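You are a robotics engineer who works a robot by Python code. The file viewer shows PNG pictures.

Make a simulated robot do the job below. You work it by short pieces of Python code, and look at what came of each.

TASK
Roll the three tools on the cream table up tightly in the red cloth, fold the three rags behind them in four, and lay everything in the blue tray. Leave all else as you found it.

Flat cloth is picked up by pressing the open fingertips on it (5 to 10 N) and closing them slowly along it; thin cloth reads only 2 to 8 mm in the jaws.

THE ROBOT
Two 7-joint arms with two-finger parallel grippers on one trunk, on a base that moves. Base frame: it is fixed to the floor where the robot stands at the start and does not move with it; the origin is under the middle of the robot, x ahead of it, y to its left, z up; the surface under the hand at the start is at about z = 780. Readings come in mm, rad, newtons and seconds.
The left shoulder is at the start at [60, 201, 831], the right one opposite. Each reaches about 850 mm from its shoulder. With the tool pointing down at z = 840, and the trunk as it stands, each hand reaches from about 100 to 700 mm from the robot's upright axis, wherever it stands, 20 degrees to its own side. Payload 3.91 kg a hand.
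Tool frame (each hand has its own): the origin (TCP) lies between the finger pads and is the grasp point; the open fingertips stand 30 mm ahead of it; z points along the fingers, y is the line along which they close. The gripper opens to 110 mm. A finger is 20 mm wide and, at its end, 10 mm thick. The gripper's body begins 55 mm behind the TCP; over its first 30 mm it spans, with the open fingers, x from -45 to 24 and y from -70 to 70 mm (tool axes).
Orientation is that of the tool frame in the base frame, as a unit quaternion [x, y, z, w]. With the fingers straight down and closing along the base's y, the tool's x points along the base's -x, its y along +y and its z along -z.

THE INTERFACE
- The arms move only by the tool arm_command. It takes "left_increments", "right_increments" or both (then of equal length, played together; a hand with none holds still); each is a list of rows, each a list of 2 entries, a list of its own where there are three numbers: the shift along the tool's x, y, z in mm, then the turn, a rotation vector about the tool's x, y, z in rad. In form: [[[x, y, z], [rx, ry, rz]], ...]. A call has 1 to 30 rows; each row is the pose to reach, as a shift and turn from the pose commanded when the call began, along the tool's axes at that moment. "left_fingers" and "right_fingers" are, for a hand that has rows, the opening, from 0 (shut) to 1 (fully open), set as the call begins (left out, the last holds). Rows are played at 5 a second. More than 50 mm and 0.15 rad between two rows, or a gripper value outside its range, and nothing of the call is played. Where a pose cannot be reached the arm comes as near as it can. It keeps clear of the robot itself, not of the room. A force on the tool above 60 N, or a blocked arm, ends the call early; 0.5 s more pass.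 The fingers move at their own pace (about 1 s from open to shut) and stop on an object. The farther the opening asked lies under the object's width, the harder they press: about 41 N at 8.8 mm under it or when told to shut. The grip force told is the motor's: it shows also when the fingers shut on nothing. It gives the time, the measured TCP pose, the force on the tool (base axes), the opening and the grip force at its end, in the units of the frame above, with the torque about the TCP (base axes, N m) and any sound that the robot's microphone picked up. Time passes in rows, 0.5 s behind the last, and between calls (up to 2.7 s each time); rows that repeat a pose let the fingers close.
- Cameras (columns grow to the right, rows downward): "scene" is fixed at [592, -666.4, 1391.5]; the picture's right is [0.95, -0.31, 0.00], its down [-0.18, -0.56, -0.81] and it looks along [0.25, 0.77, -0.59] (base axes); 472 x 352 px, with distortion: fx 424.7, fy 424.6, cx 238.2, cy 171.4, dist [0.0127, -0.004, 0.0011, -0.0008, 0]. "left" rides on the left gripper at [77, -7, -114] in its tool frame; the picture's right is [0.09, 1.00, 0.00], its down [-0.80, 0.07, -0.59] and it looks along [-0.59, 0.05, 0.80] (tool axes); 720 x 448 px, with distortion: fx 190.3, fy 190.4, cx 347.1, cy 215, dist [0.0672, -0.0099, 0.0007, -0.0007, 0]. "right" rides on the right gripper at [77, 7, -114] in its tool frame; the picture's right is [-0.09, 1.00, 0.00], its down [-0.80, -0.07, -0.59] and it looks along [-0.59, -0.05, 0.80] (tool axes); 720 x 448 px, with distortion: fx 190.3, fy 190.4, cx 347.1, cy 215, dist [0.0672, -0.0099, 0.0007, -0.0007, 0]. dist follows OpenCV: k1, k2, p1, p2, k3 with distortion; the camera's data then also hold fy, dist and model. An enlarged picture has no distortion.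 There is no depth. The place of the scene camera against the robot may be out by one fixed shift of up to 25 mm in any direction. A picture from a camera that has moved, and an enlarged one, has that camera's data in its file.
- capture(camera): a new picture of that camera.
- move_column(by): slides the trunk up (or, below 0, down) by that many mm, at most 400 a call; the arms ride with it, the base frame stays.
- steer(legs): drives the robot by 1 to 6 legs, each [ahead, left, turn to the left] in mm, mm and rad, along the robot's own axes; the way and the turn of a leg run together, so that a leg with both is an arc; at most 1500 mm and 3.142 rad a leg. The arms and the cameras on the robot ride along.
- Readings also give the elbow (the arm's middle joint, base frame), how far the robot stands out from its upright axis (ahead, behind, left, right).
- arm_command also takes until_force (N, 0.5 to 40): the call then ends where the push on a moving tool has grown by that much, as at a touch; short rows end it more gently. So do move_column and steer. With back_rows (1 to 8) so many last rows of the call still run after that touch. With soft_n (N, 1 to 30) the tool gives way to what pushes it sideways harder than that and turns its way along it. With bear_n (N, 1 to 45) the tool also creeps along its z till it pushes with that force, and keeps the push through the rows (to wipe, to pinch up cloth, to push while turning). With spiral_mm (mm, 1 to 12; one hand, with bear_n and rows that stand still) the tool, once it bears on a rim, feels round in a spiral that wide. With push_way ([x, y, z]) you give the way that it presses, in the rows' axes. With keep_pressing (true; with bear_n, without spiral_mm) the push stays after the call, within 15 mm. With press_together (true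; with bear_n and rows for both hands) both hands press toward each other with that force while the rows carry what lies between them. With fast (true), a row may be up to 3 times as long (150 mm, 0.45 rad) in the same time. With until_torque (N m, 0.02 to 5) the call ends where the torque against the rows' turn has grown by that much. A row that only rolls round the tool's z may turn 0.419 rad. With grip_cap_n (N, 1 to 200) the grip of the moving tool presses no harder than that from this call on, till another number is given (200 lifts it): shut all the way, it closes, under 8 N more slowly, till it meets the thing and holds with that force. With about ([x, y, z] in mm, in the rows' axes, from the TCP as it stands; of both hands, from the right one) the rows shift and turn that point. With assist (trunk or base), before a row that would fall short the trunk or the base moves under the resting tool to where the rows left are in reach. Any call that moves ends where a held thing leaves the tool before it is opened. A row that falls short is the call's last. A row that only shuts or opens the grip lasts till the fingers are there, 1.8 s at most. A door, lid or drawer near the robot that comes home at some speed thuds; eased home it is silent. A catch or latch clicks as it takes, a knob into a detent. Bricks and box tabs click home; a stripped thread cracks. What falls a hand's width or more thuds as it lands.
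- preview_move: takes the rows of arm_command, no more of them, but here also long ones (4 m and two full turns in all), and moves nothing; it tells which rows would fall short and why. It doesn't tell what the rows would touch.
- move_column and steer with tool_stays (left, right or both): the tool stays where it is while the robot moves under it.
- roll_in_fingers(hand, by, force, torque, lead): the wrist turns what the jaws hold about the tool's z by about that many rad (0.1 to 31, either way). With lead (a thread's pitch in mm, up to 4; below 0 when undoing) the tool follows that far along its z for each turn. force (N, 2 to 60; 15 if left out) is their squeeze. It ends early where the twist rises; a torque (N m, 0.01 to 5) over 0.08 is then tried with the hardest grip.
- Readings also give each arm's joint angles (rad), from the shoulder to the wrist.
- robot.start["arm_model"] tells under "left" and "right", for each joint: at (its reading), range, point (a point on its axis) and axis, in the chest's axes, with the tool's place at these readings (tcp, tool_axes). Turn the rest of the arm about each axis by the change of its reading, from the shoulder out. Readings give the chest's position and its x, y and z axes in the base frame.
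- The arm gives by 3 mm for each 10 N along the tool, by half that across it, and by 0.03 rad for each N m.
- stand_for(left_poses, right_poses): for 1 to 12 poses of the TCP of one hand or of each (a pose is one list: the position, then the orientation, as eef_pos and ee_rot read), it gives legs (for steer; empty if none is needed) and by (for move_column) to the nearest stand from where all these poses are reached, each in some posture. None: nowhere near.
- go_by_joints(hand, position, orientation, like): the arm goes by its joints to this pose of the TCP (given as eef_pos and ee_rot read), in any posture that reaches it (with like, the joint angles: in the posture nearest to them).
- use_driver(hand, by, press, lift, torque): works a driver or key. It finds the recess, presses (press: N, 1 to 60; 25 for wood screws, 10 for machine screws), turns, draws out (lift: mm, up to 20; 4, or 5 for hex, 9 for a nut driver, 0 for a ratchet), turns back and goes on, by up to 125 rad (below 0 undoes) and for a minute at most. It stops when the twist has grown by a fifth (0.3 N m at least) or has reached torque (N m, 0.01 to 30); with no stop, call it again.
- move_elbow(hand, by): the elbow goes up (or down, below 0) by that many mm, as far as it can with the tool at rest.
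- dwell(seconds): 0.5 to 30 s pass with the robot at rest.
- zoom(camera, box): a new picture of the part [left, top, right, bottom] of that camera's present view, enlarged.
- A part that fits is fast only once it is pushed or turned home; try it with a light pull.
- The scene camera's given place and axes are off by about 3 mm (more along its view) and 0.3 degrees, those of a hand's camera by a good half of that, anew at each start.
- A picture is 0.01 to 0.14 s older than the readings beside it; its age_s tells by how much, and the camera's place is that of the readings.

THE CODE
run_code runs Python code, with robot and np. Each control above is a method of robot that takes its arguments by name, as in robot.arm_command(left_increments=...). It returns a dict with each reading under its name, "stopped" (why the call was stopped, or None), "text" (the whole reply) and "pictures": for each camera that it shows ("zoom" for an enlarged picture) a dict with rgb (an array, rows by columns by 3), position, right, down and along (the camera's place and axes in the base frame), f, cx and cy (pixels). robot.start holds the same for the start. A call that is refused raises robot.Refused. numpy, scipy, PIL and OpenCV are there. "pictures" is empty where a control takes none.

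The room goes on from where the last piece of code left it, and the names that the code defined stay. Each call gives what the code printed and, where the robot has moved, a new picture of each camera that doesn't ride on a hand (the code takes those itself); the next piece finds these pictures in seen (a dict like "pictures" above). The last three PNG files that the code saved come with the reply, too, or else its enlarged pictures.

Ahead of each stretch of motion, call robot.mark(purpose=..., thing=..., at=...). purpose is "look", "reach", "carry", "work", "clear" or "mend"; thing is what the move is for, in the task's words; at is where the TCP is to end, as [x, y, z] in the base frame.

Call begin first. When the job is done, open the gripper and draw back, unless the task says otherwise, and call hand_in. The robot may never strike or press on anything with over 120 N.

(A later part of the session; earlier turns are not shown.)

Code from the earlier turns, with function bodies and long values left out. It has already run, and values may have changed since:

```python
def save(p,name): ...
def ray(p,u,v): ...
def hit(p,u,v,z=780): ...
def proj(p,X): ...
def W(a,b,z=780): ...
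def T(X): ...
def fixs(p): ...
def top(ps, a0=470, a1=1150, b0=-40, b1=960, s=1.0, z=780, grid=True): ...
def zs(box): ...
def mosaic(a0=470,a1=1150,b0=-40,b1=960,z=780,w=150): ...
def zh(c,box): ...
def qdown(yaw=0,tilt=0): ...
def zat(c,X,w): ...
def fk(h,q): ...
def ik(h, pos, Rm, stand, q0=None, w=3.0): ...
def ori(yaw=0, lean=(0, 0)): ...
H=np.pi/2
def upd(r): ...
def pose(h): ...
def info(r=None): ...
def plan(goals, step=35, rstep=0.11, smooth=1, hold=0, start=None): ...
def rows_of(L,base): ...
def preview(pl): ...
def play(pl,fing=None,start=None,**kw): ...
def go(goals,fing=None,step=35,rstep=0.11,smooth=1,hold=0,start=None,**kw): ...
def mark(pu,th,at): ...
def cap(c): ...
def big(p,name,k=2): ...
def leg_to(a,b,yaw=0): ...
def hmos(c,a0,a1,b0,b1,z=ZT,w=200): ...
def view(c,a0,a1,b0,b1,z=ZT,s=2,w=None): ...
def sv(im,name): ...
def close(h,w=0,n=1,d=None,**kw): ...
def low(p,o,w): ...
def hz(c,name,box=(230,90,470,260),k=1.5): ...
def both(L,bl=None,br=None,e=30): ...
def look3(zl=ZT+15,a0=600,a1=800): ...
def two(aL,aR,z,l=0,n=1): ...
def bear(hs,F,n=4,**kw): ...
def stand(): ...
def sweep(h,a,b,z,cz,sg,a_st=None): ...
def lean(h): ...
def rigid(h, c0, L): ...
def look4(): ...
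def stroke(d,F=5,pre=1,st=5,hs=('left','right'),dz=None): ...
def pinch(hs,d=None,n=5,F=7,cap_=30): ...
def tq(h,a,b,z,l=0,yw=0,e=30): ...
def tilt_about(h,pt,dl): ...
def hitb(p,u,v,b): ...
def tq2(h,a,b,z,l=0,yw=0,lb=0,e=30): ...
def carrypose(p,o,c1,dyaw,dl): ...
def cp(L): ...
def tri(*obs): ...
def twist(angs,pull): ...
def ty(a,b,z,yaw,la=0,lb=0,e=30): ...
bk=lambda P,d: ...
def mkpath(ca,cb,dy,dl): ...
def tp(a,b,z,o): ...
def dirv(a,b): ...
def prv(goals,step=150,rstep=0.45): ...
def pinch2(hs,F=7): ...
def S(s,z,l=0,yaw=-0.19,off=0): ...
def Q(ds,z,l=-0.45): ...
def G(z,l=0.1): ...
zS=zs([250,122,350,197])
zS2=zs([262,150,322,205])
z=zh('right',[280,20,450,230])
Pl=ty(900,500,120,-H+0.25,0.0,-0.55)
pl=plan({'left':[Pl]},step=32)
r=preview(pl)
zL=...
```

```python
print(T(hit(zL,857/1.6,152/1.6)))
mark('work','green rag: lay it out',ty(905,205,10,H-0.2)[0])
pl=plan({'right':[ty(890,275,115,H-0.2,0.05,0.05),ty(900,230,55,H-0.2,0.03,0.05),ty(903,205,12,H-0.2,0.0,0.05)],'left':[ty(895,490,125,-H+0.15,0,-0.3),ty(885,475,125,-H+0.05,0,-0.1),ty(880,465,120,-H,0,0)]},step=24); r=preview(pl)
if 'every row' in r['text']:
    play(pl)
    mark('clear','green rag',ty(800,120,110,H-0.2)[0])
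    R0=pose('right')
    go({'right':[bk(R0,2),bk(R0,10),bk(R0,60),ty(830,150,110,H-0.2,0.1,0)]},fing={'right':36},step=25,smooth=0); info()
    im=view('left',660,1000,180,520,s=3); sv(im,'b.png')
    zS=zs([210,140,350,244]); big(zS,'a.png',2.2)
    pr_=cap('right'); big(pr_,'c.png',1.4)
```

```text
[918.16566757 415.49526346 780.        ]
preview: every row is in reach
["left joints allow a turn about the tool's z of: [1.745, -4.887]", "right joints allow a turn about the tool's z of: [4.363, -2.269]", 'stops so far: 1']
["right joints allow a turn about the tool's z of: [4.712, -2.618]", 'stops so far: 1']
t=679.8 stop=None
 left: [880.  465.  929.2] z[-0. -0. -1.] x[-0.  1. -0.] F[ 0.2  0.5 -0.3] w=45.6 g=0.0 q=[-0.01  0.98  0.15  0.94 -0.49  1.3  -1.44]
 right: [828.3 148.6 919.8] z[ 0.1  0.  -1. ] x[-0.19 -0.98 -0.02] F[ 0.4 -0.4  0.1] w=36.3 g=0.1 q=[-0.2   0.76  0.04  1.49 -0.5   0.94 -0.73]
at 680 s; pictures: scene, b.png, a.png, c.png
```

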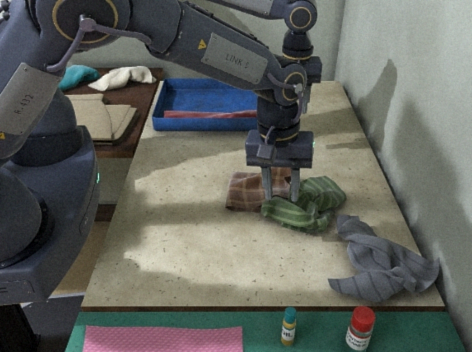

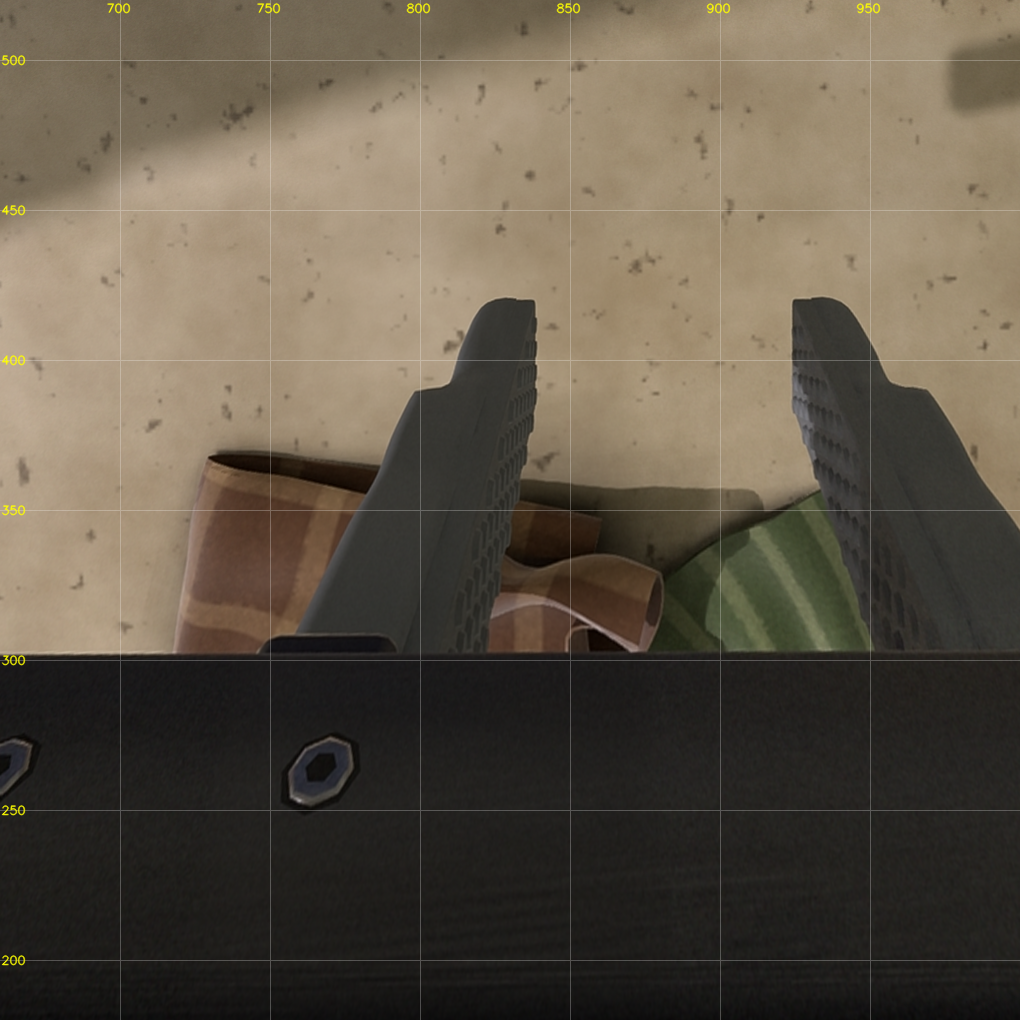

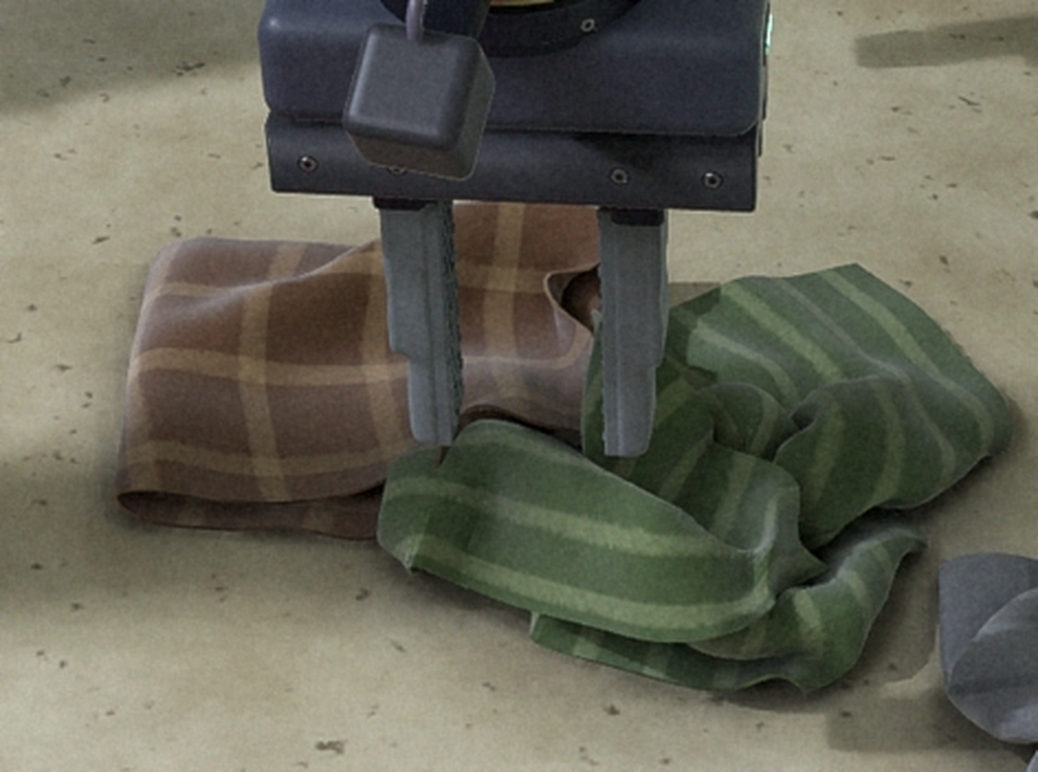

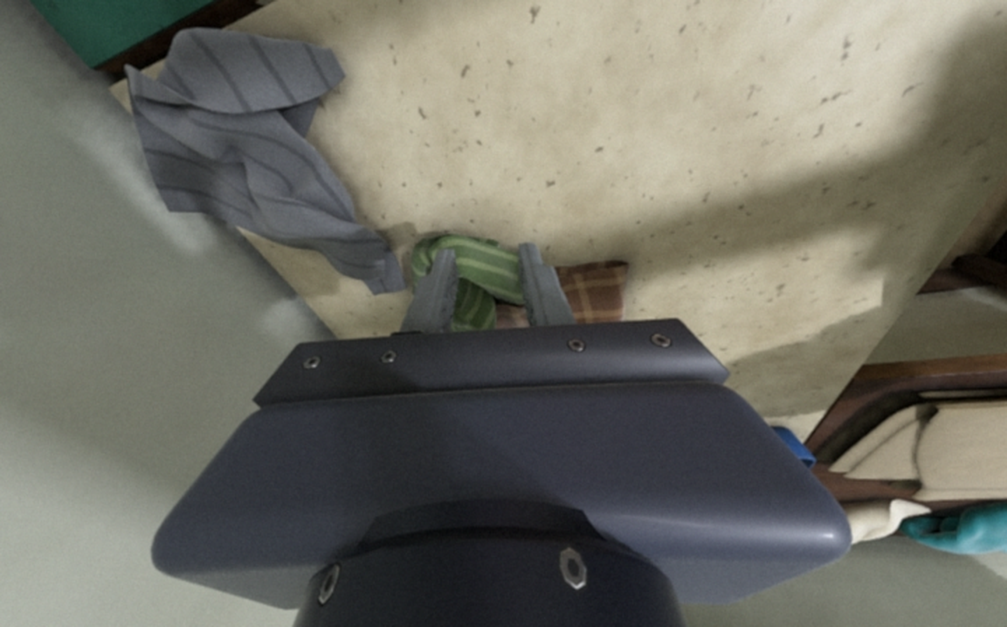

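```python
c=T(hit(zS,857/2.2,265/2.2)); print(c, T(hit(zS,1012/2.2,420/2.2)))
mark('reach','corner of the green rag',ty(932,338,4,-2.67)[0])
pl=plan({'left':[ty(915,390,95,-2.3),ty(932,340,55,-2.67)]},step=30,rstep=0.14); r=preview(pl)
if 'every row' in r['text']:
    play(pl,fing={'left':46}); info()
    im=view('left',850,1010,260,400,s=6); sv(im,'b.png')
```

```text
[960.22103615 363.23228298 780.        ] [994.26494403 284.10252399 780.        ]
preview: every row is in reach
["left joints allow a turn about the tool's z of: [0.698, -5.585]", 'stops so far: 1']
t=683.2 stop=None
 left: [932.  340.3 866. ] z[ 0.01  0.   -1.  ] x[0.89 0.45 0.01] F[0.3 0.2 0.3] w=45.6 g=0.1 q=[-0.16  1.34  0.3   0.57 -0.65  1.38 -2.38]
 right: [827.6 149.  919.4] z[ 0.09  0.   -1.  ] x[-0.19 -0.98 -0.02] F[-0.1 -0.3  0. ] w=36.3 g=0.0 q=[-0.2   0.76  0.04  1.49 -0.5   0.94 -0.73]
at 683 s; pictures: scene, b.png
```

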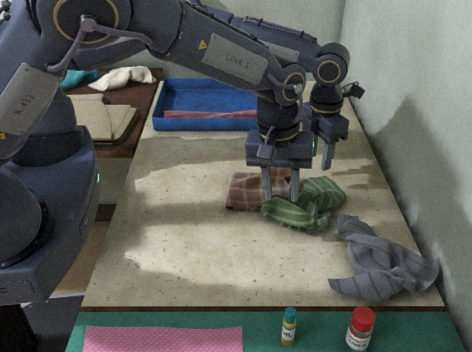

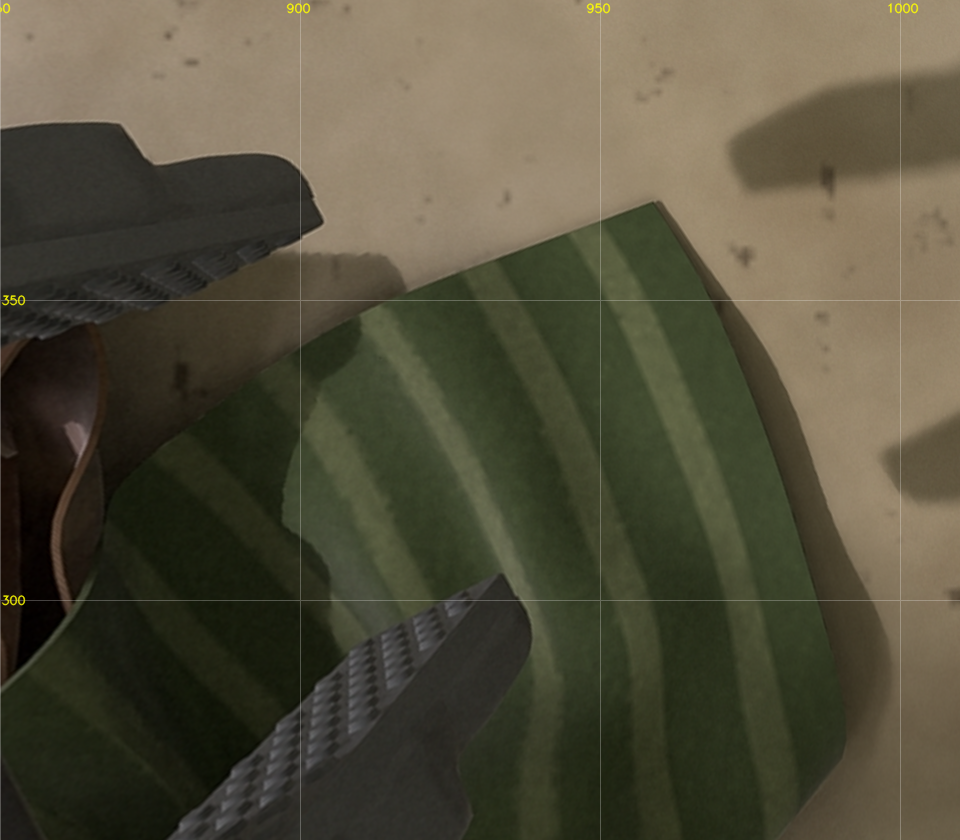

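```python
pl=plan({'left':[ty(946,343,25,-2.76),ty(949,344,4,-2.79)]},step=18); r=preview(pl)
if 'every row' in r['text']:
    play(pl); pinch2(['left']); info()
    z=zh('left',[250,100,450,250]); big(z,'b.png',1.2)
```

```text
preview: every row is in reach
["left joints allow a turn about the tool's z of: [0.349, -5.585]", 'stops so far: 1']
t=690.7 stop=None
 left: [950.4 343.7 811.3] z[ 0.01  0.   -1.  ] x[0.94 0.35 0.01] F[0.1 0.1 8.5] w=2.5 g=25.2 q=[-0.15  1.53  0.3   0.32 -0.65  1.39 -2.58]
 right: [827.6 148.5 919.7] z[ 0.09  0.   -1.  ] x[-0.19 -0.98 -0.02] F[ 0.1 -0.6 -0.2] w=36.3 g=0.1 q=[-0.2   0.76  0.04  1.49 -0.5   0.95 -0.73]
at 691 s; pictures: scene, b.png
```

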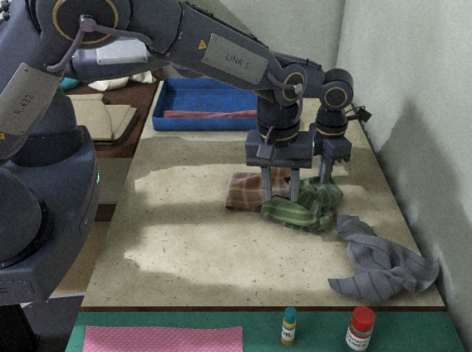

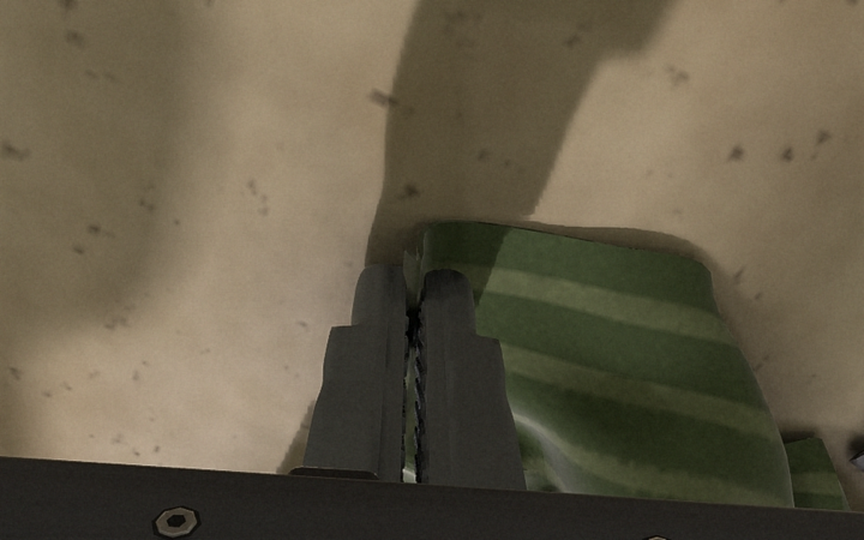

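```python
mark('work','green rag: open it out',ty(890,470,150,-2.4)[0])
pl=plan({'left':[ty(935,360,60,-2.75,0.05),ty(910,410,130,-2.6,0.05),ty(890,470,150,-2.4,0.05)],'right':[ty(800,135,115,H-0.2,0.1),ty(750,120,120,H-0.2,0.1),ty(720,110,120,H-0.2,0.1)]},step=24); r=preview(pl)
if 'every row' in r['text']:
    play(pl); info()
    zS=zs([220,90,390,240]); big(zS,'a.png',2.4)
    pl_=cap('left'); big(pl_,'b.png',1.4)
```

```text
preview: every row is in reach
["left joints allow a turn about the tool's z of: [0.873, -5.76]", "right joints allow a turn about the tool's z of: [5.061, -2.618]", 'stops so far: 1']
t=694.2 stop=None
 left: [888.6 470.6 955.8] z[ 0.04 -0.   -1.  ] x[0.74 0.67 0.03] F[ 0.2  0.1 -0.3] w=2.5 g=24.6 q=[ 0.02  0.96  0.25  0.9  -0.57  1.34 -2.26]
 right: [717.4 111.4 929.7] z[ 0.1  -0.   -0.99] x[-0.2  -0.98 -0.02] F[-0.  -0.6  0. ] w=36.3 g=0.1 q=[-0.25  0.47  0.01  1.96 -0.56  0.79 -0.6 ]
at 694 s; pictures: scene, a.png, b.png
```

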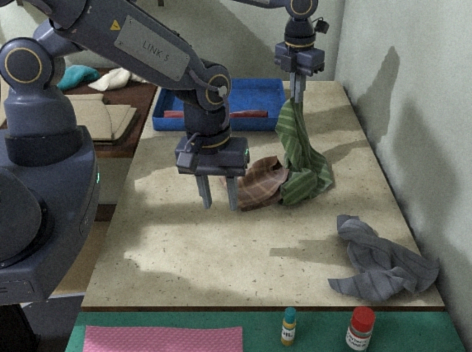

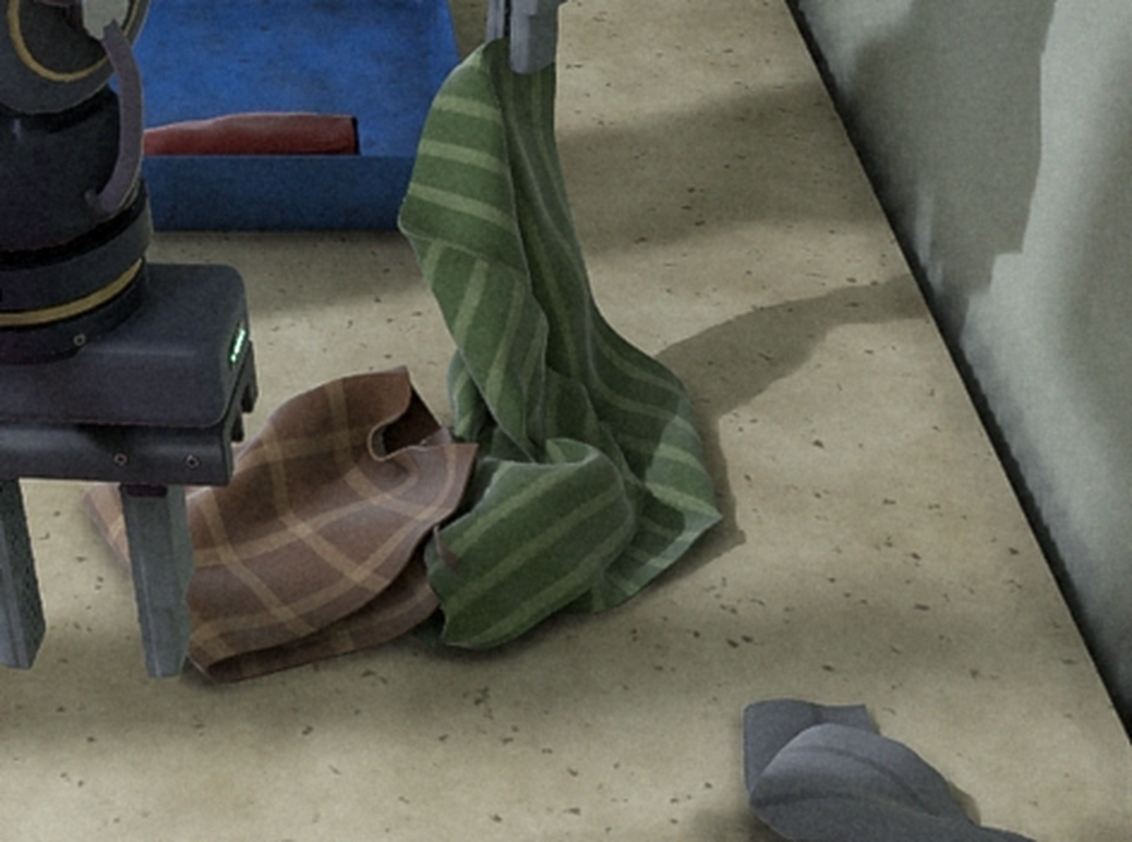

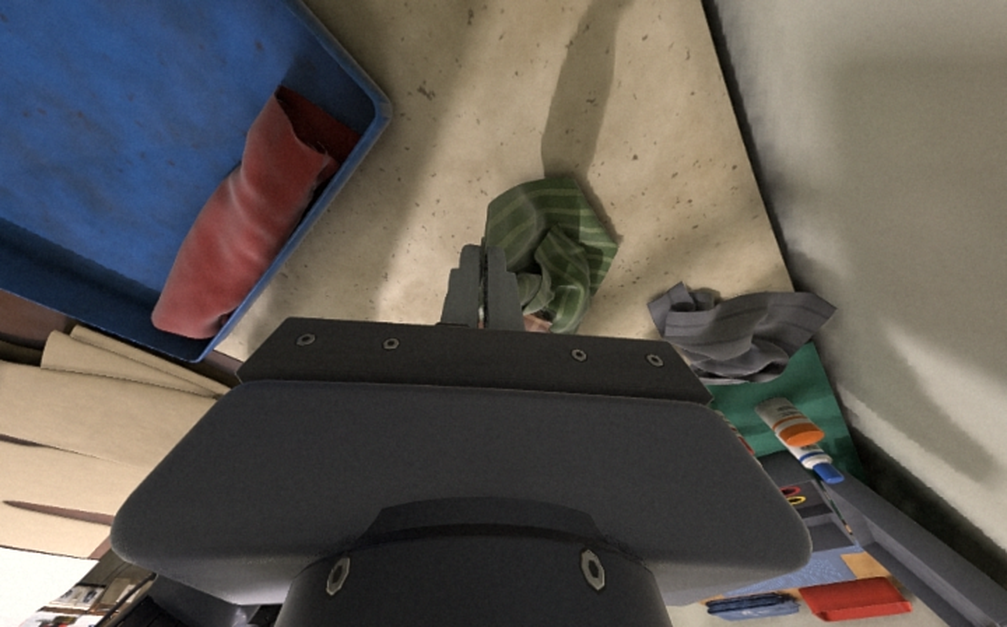

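```python
zS=zs([270,140,350,210]); big(zS,'a.png',2.6)
zL=zh('left',[330,115,460,245]); big(zL,'b.png',1.7)
zS3=zs([262,92,342,162]); big(zS3,'c.png',2.2)
```

```text
at 694 s; pictures: a.png, b.png, c.png
```

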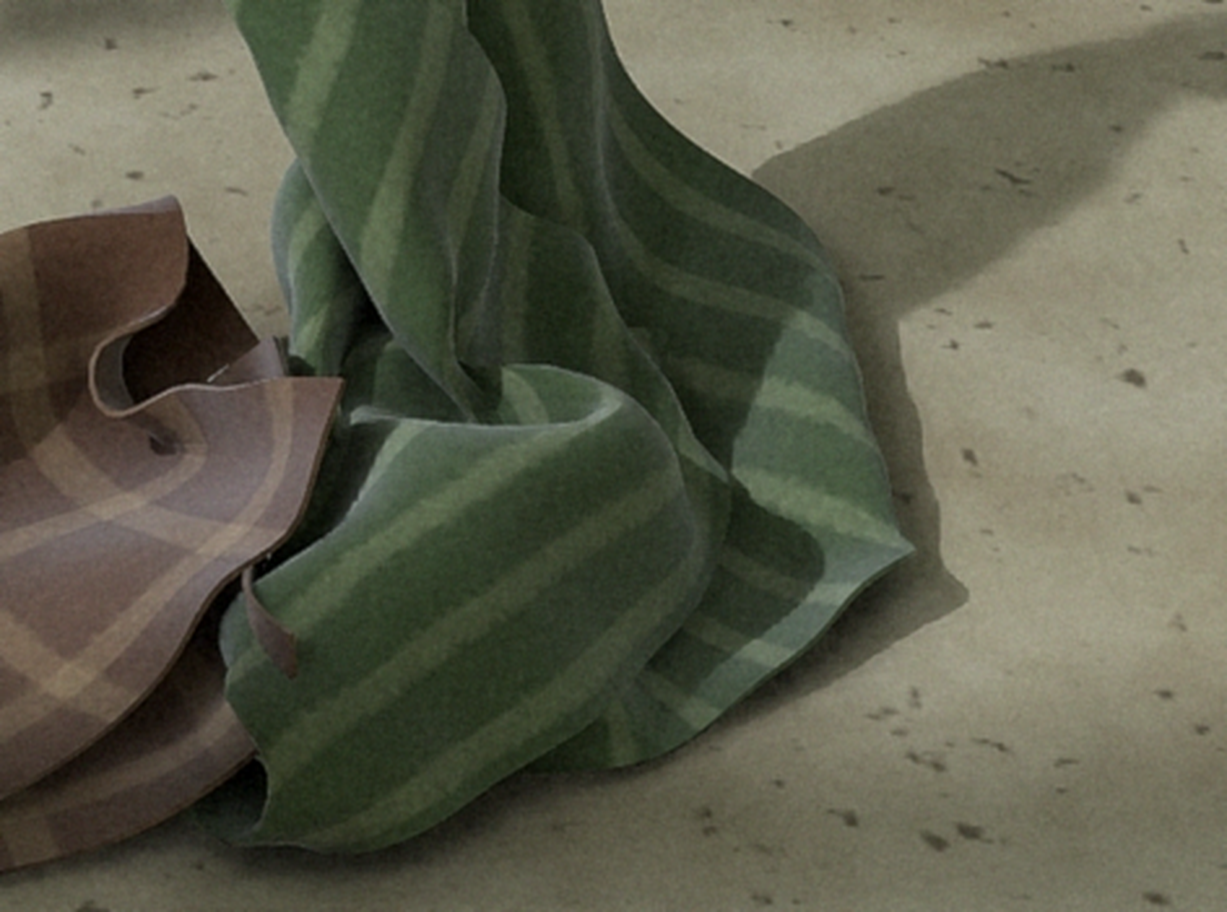

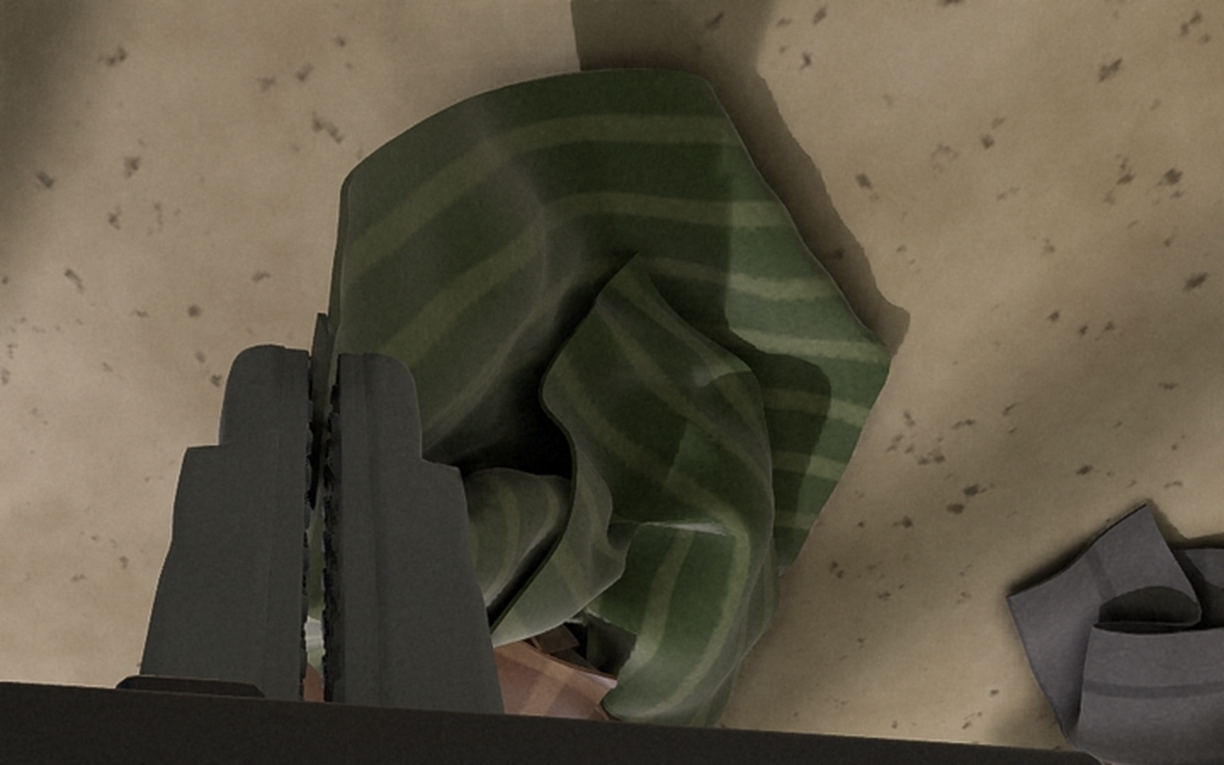

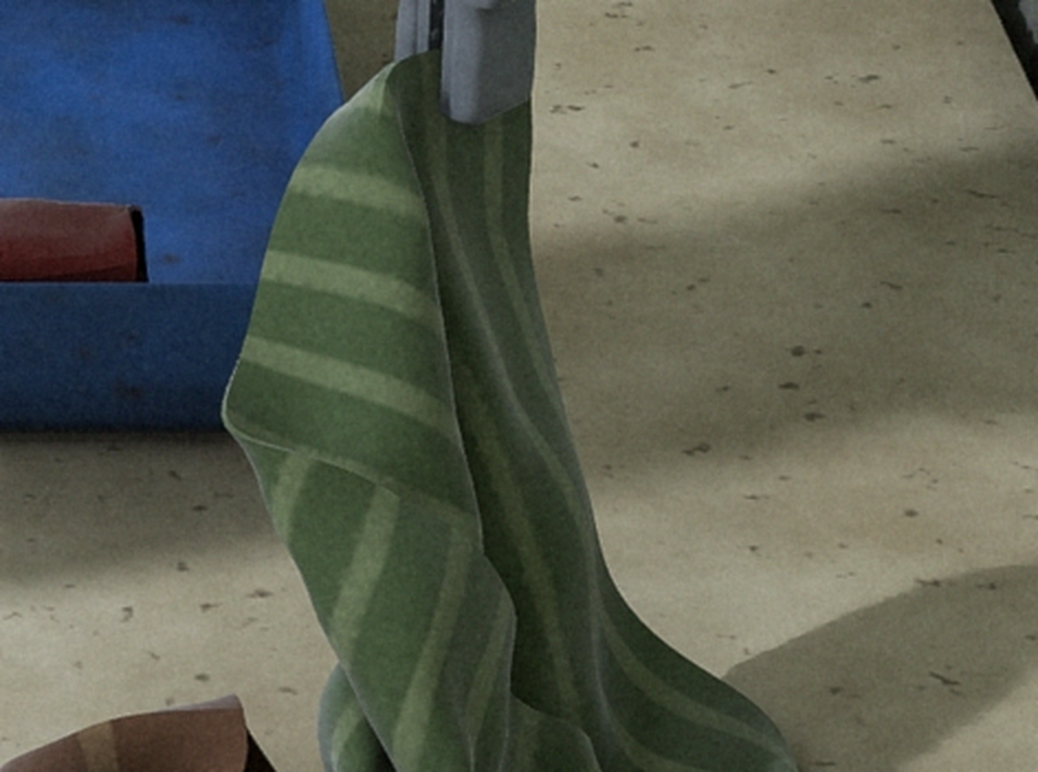

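```python
k1,k2=2.6,1.7
for nm,(a_,b_) in {'G4a':((590,240),(637,253)),'G4b':((500,195),(637,253)),'G4c':((730,480),(637,253)),'G4d':((630,330),(637,253)),'kink':((912,550),(890,355)),'G2':((830,265),(710,80)),'e1':((500,195),(542,385)),'e2':((590,240),(542,385)),'s1':((730,480),(760,375)),'hook':((620,395),(735,535)),'pt':((352,415),(585,615)),'pt2':((505,368),(632,523))}.items():
    print(nm,tri((zS,a_[0]/k1,a_[1]/k1),(zL,b_[0]/k2,b_[1]/k2)))
pr_=cap('right'); big(pr_,'c.png',1.4)
```

```text
G4a (array([928.1, 405. ,  21.7]), array([6.2, 6.2]))
G4b (array([919.7, 409.4,  28.7]), array([14.8, 14.8]))
G4c (array([941.6, 384. , -18.4]), array([7.7, 7.7]))
G4d (array([932. , 397.3,   6.5]), array([2.2, 2.2]))
kink (array([969.5, 326.5,   8.4]), array([0.6, 0.6]))
G2 (array([970.9, 419.6,   6.1]), array([0.6, 0.6]))
e1 (array([900.6, 398.7,  36.8]), array([2.1, 2.1]))
e2 (array([908.5, 394.2,  31.3]), array([10.9, 10.9]))
s1 (array([940.2, 346.5,   9.2]), array([0.4, 0.4]))
hook (array([912.9, 329.9,  40.4]), array([2.3, 2.3]))
pt (array([866.7, 332. ,  34.9]), array([2.1, 2.1]))
pt2 (array([894.7, 347.6,  33.9]), array([3.1, 3.1]))
at 694 s; pictures: c.png
```

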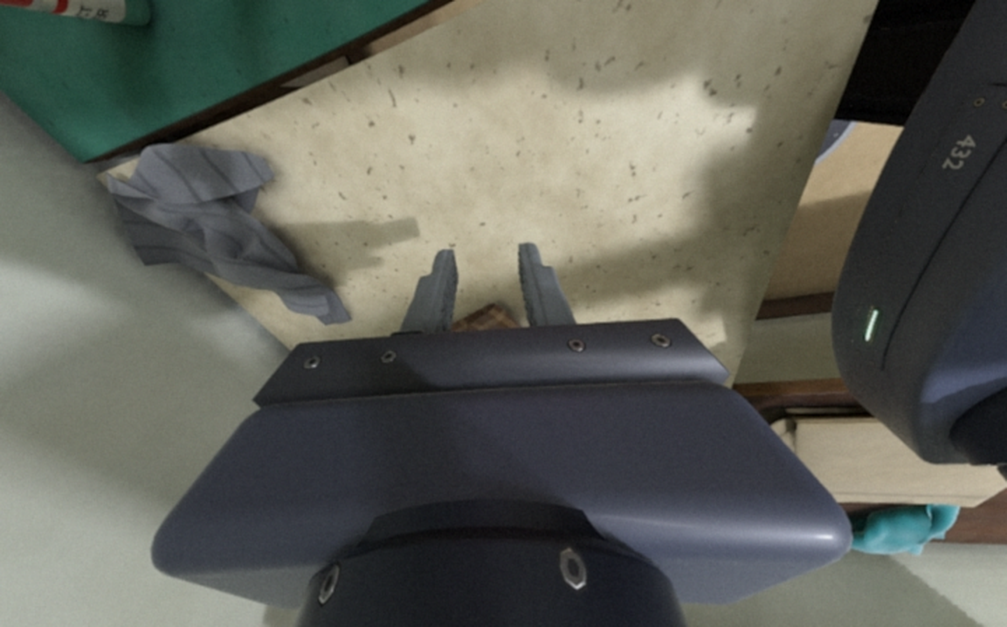

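```python
pl=plan({'left':[ty(860,465,215,-2.3,0.05),ty(815,455,270,-2.1,0.05)]},step=24); r=preview(pl)
if 'every row' in r['text']:
    play(pl); info()
    zS=zs([210,60,380,230]); big(zS,'a.png',2.6)
    pl_=cap('left'); big(pl_,'b.png',1.4)
    zS2=zs([235,120,335,205]); big(zS2,'c.png',2.4)
```

```text
preview: every row is in reach
["left joints allow a turn about the tool's z of: [1.222, -5.585]", 'stops so far: 1']
t=697.0 stop=None
 left: [ 812.6  455.2 1079.4] z[ 0.05 -0.   -1.  ] x[0.51 0.86 0.03] F[ 0.   0.  -0.4] w=2.5 g=24.9 q=[-0.06  0.62  0.24  1.13 -0.49  1.46 -1.91]
 right: [717.2 111.3 929.2] z[ 0.1  -0.   -0.99] x[-0.2  -0.98 -0.02] F[-0.1 -0.3 -0.1] w=36.3 g=0.0 q=[-0.25  0.47  0.01  1.95 -0.56  0.79 -0.6 ]
at 699 s; pictures: scene, a.png, b.png, c.png
```

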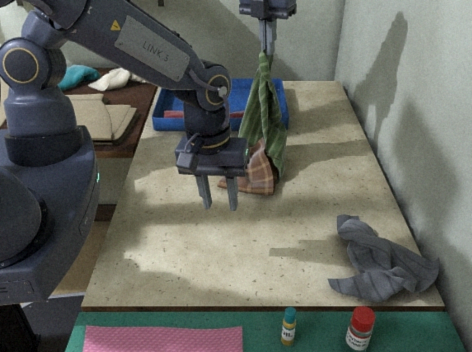

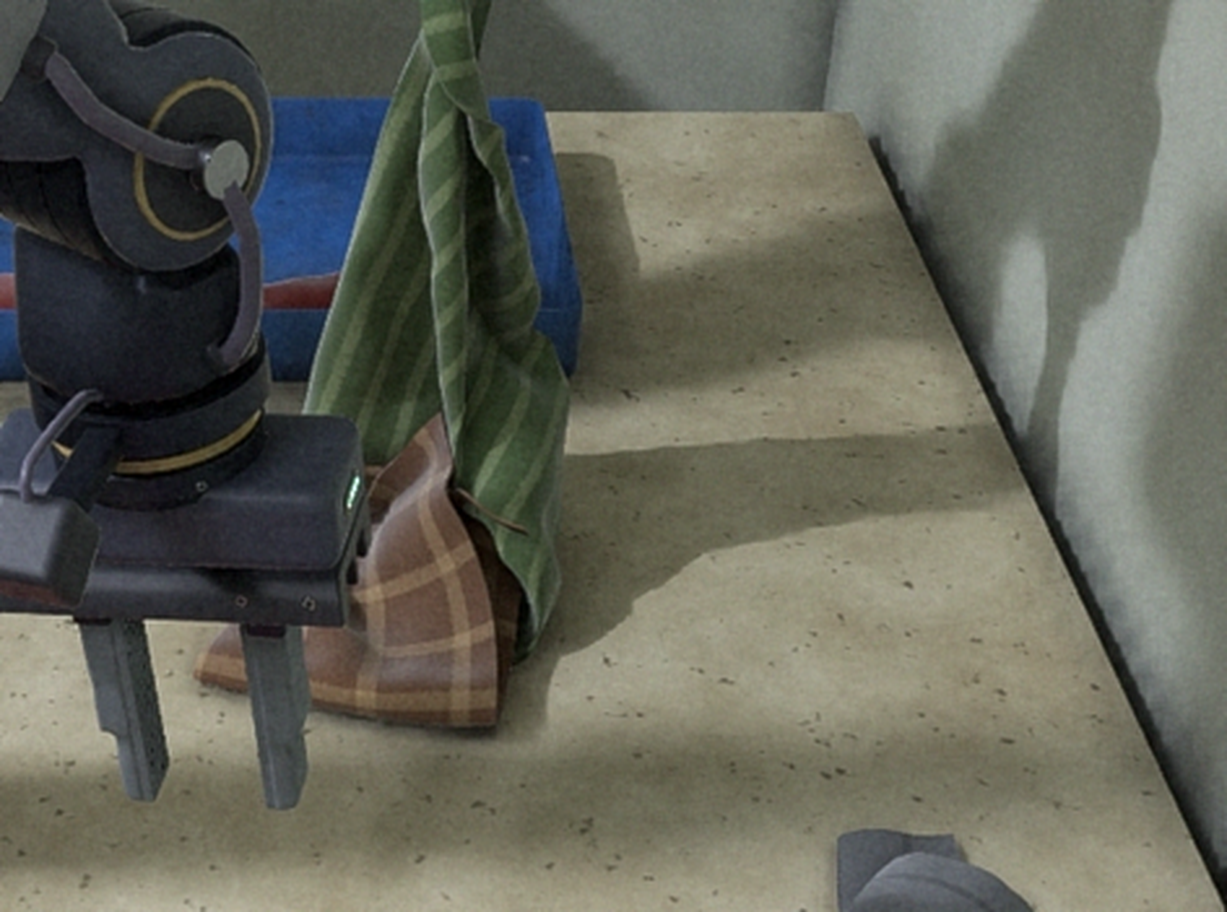

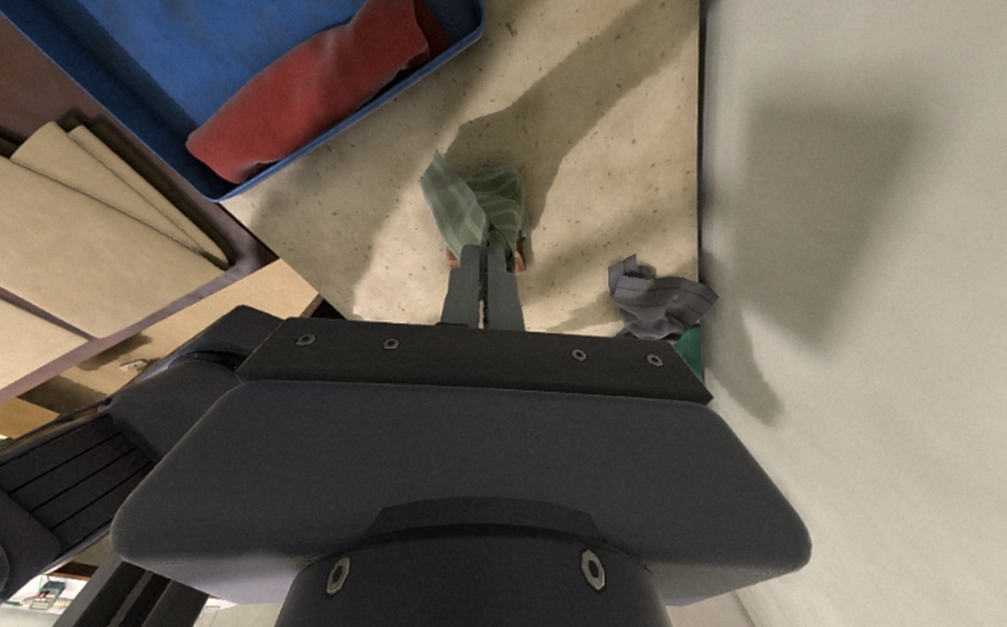

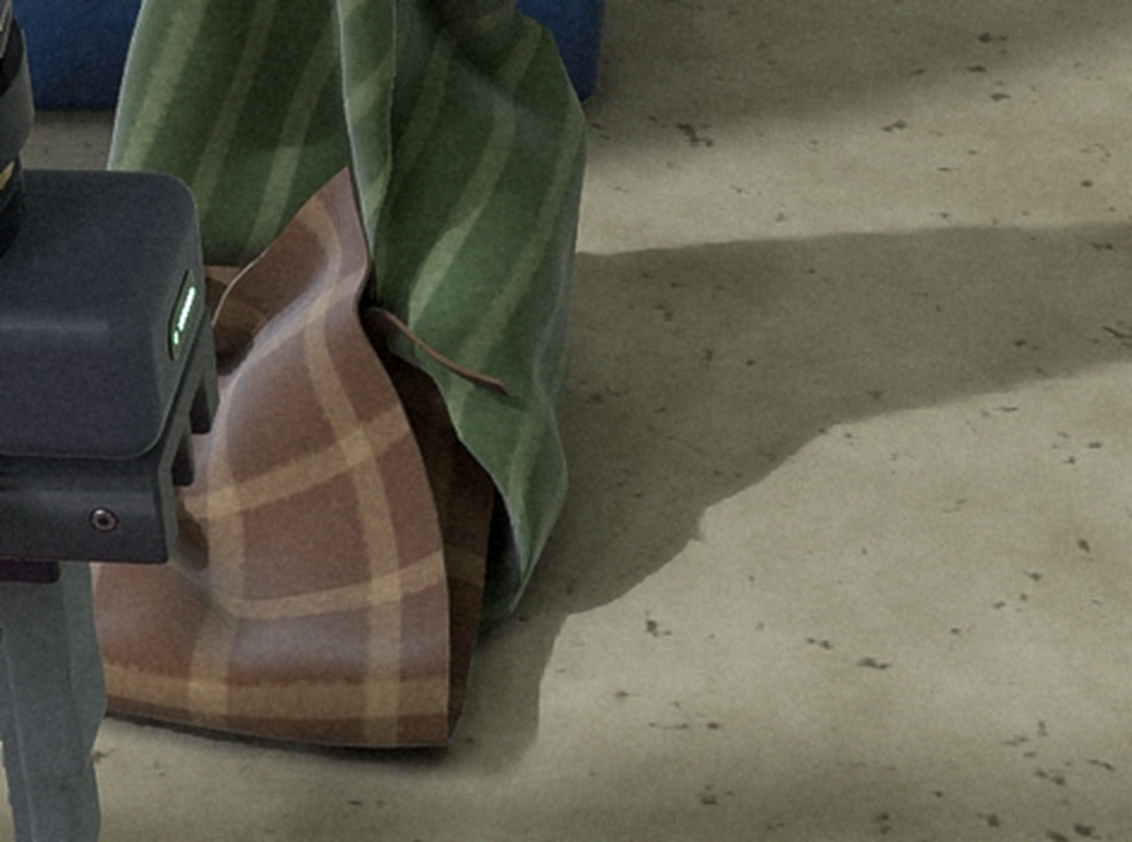

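```python
zS=zs([230,45,310,125]); big(zS,'a.png',2.4)
zS2=zs([232,95,312,175]); big(zS2,'c.png',2.4)
zL=zh('left',[285,95,395,200]); big(zL,'b.png',1.7)
```

```text
at 699 s; pictures: a.png, c.png, b.png
```

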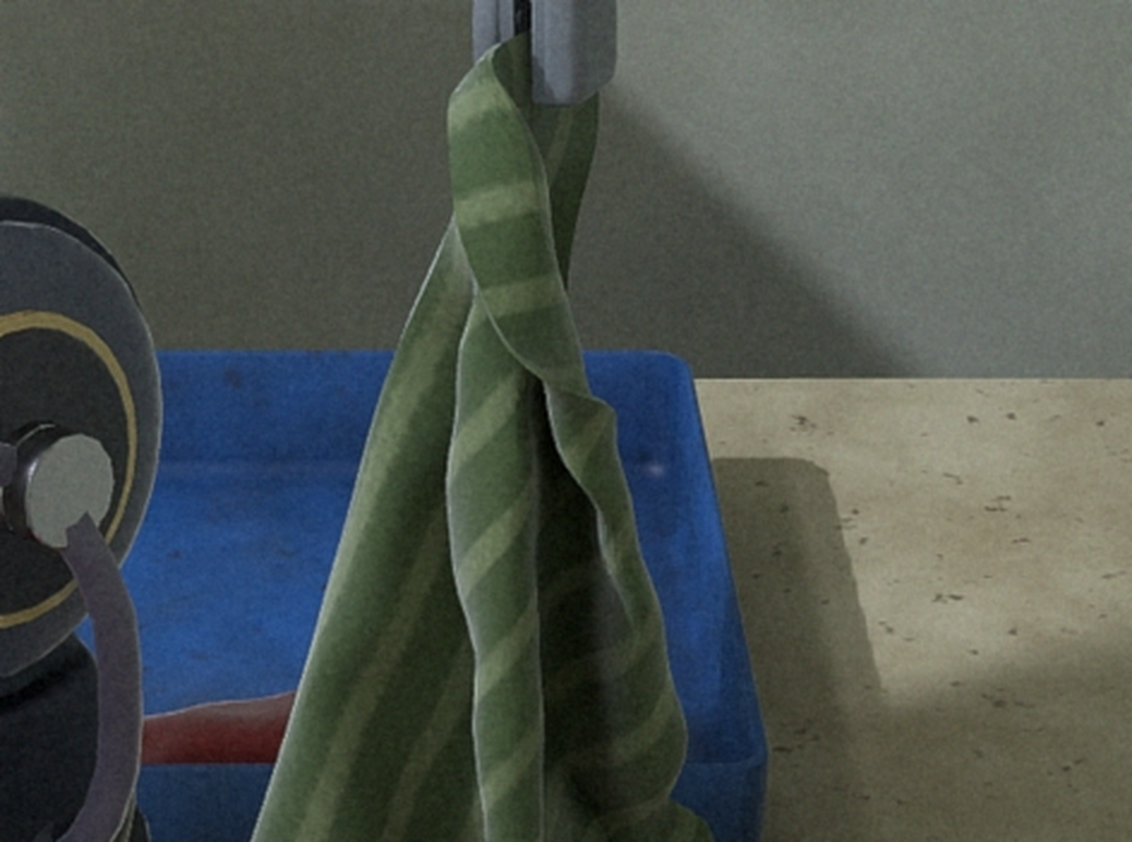

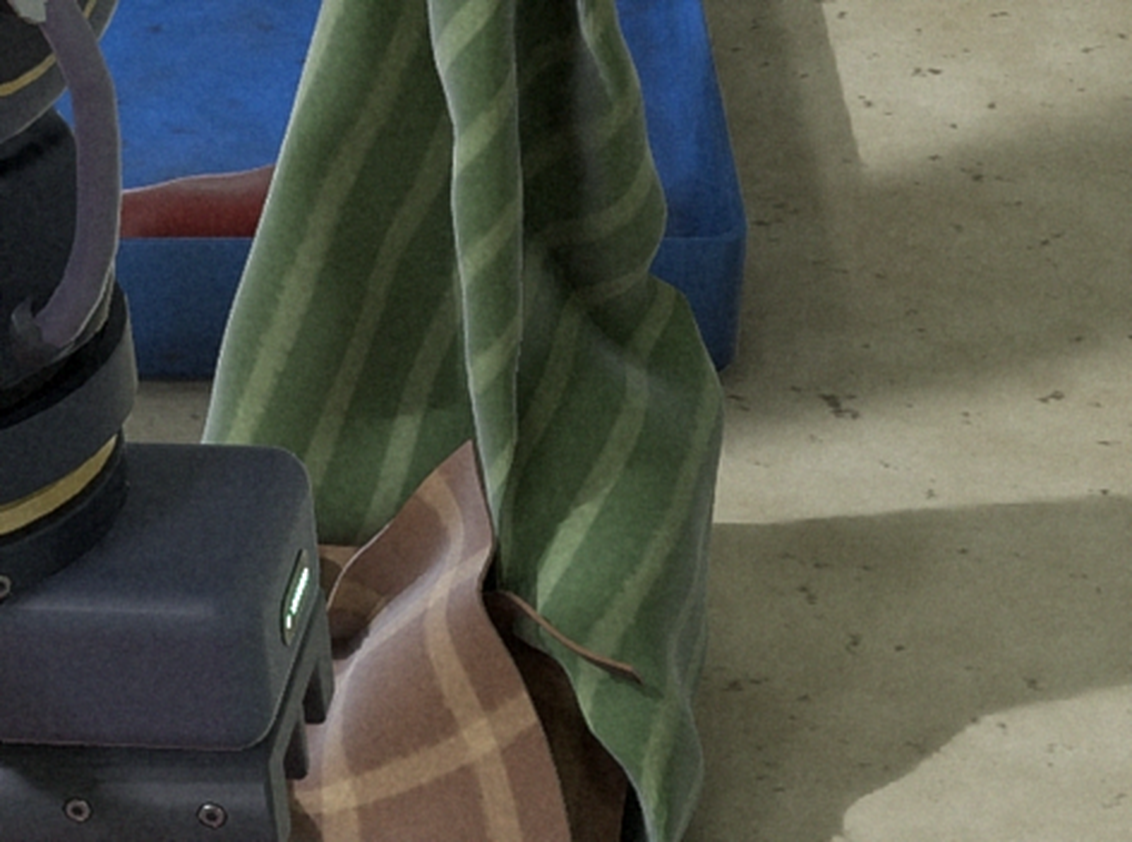

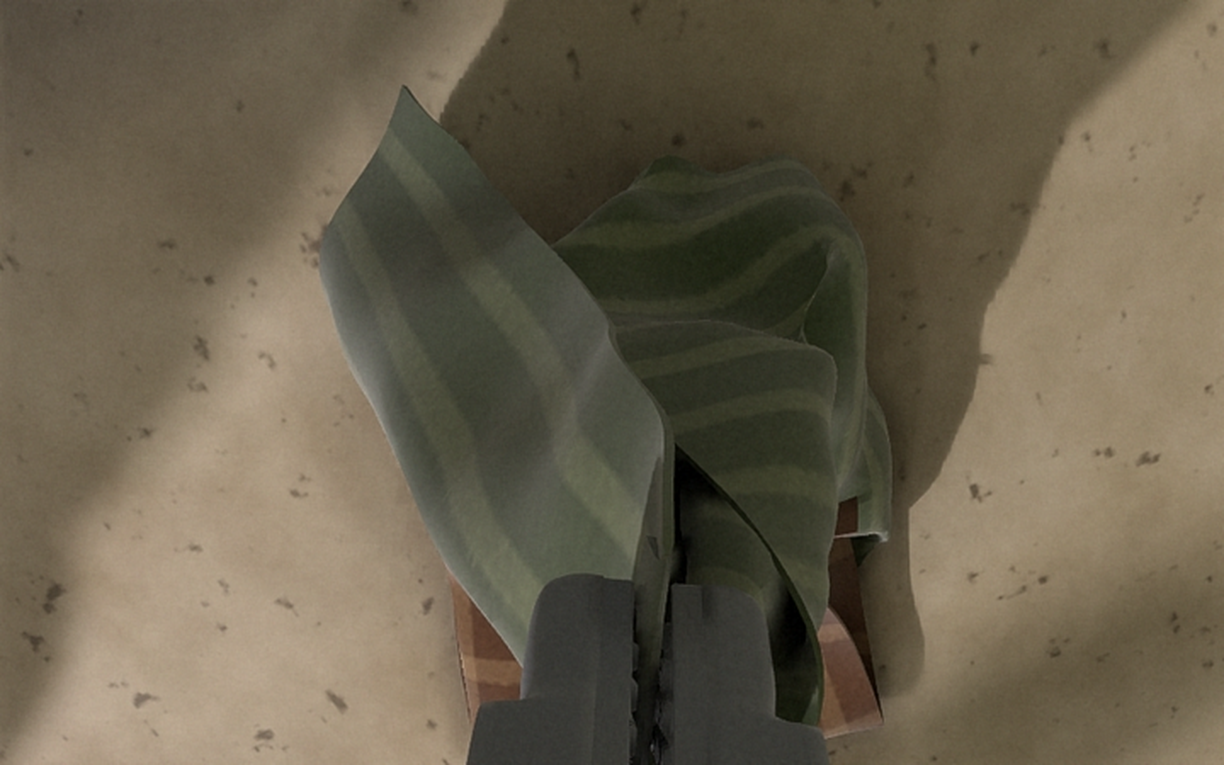

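```python
mark('work','green rag: lay it out',ty(565,505,25,-1.6)[0])
pl=plan({'left':[ty(750,490,235,-1.9,0.08),ty(660,505,150,-1.7,0.12),ty(595,508,70,-1.6,0.12),ty(560,505,25,-1.6,0.12)],'right':[ty(720,110,120,H-0.2,0.1)]*4},step=24); pl.pop('right'); r=preview(pl)
if 'every row' in r['text']:
    play(pl); info()
    zS=zs([150,105,300,217]); big(zS,'a.png',2.6)
    pl_=cap('left'); big(pl_,'b.png',1.4)
```

```text
preview: every row is in reach
["left joints allow a turn about the tool's z of: [2.094, -6.283]", 'stops so far: 1']
t=703.1 stop=None
 left: [556.5 504.  834.5] z[ 0.11  0.   -0.99] x[0.03 1.   0.01] F[ 0.5  0.2 -0.1] w=2.5 g=24.5 q=[ 0.09  0.4  -0.2   2.38 -0.93  0.26 -1.12]
 right: [717.2 111.5 929.2] z[ 0.1  -0.   -0.99] x[-0.2  -0.98 -0.02] F[ 0.1 -0.5 -0.1] w=36.3 g=0.0 q=[-0.25  0.47  0.01  1.95 -0.56  0.79 -0.6 ]
at 704 s; pictures: scene, a.png, b.png
```

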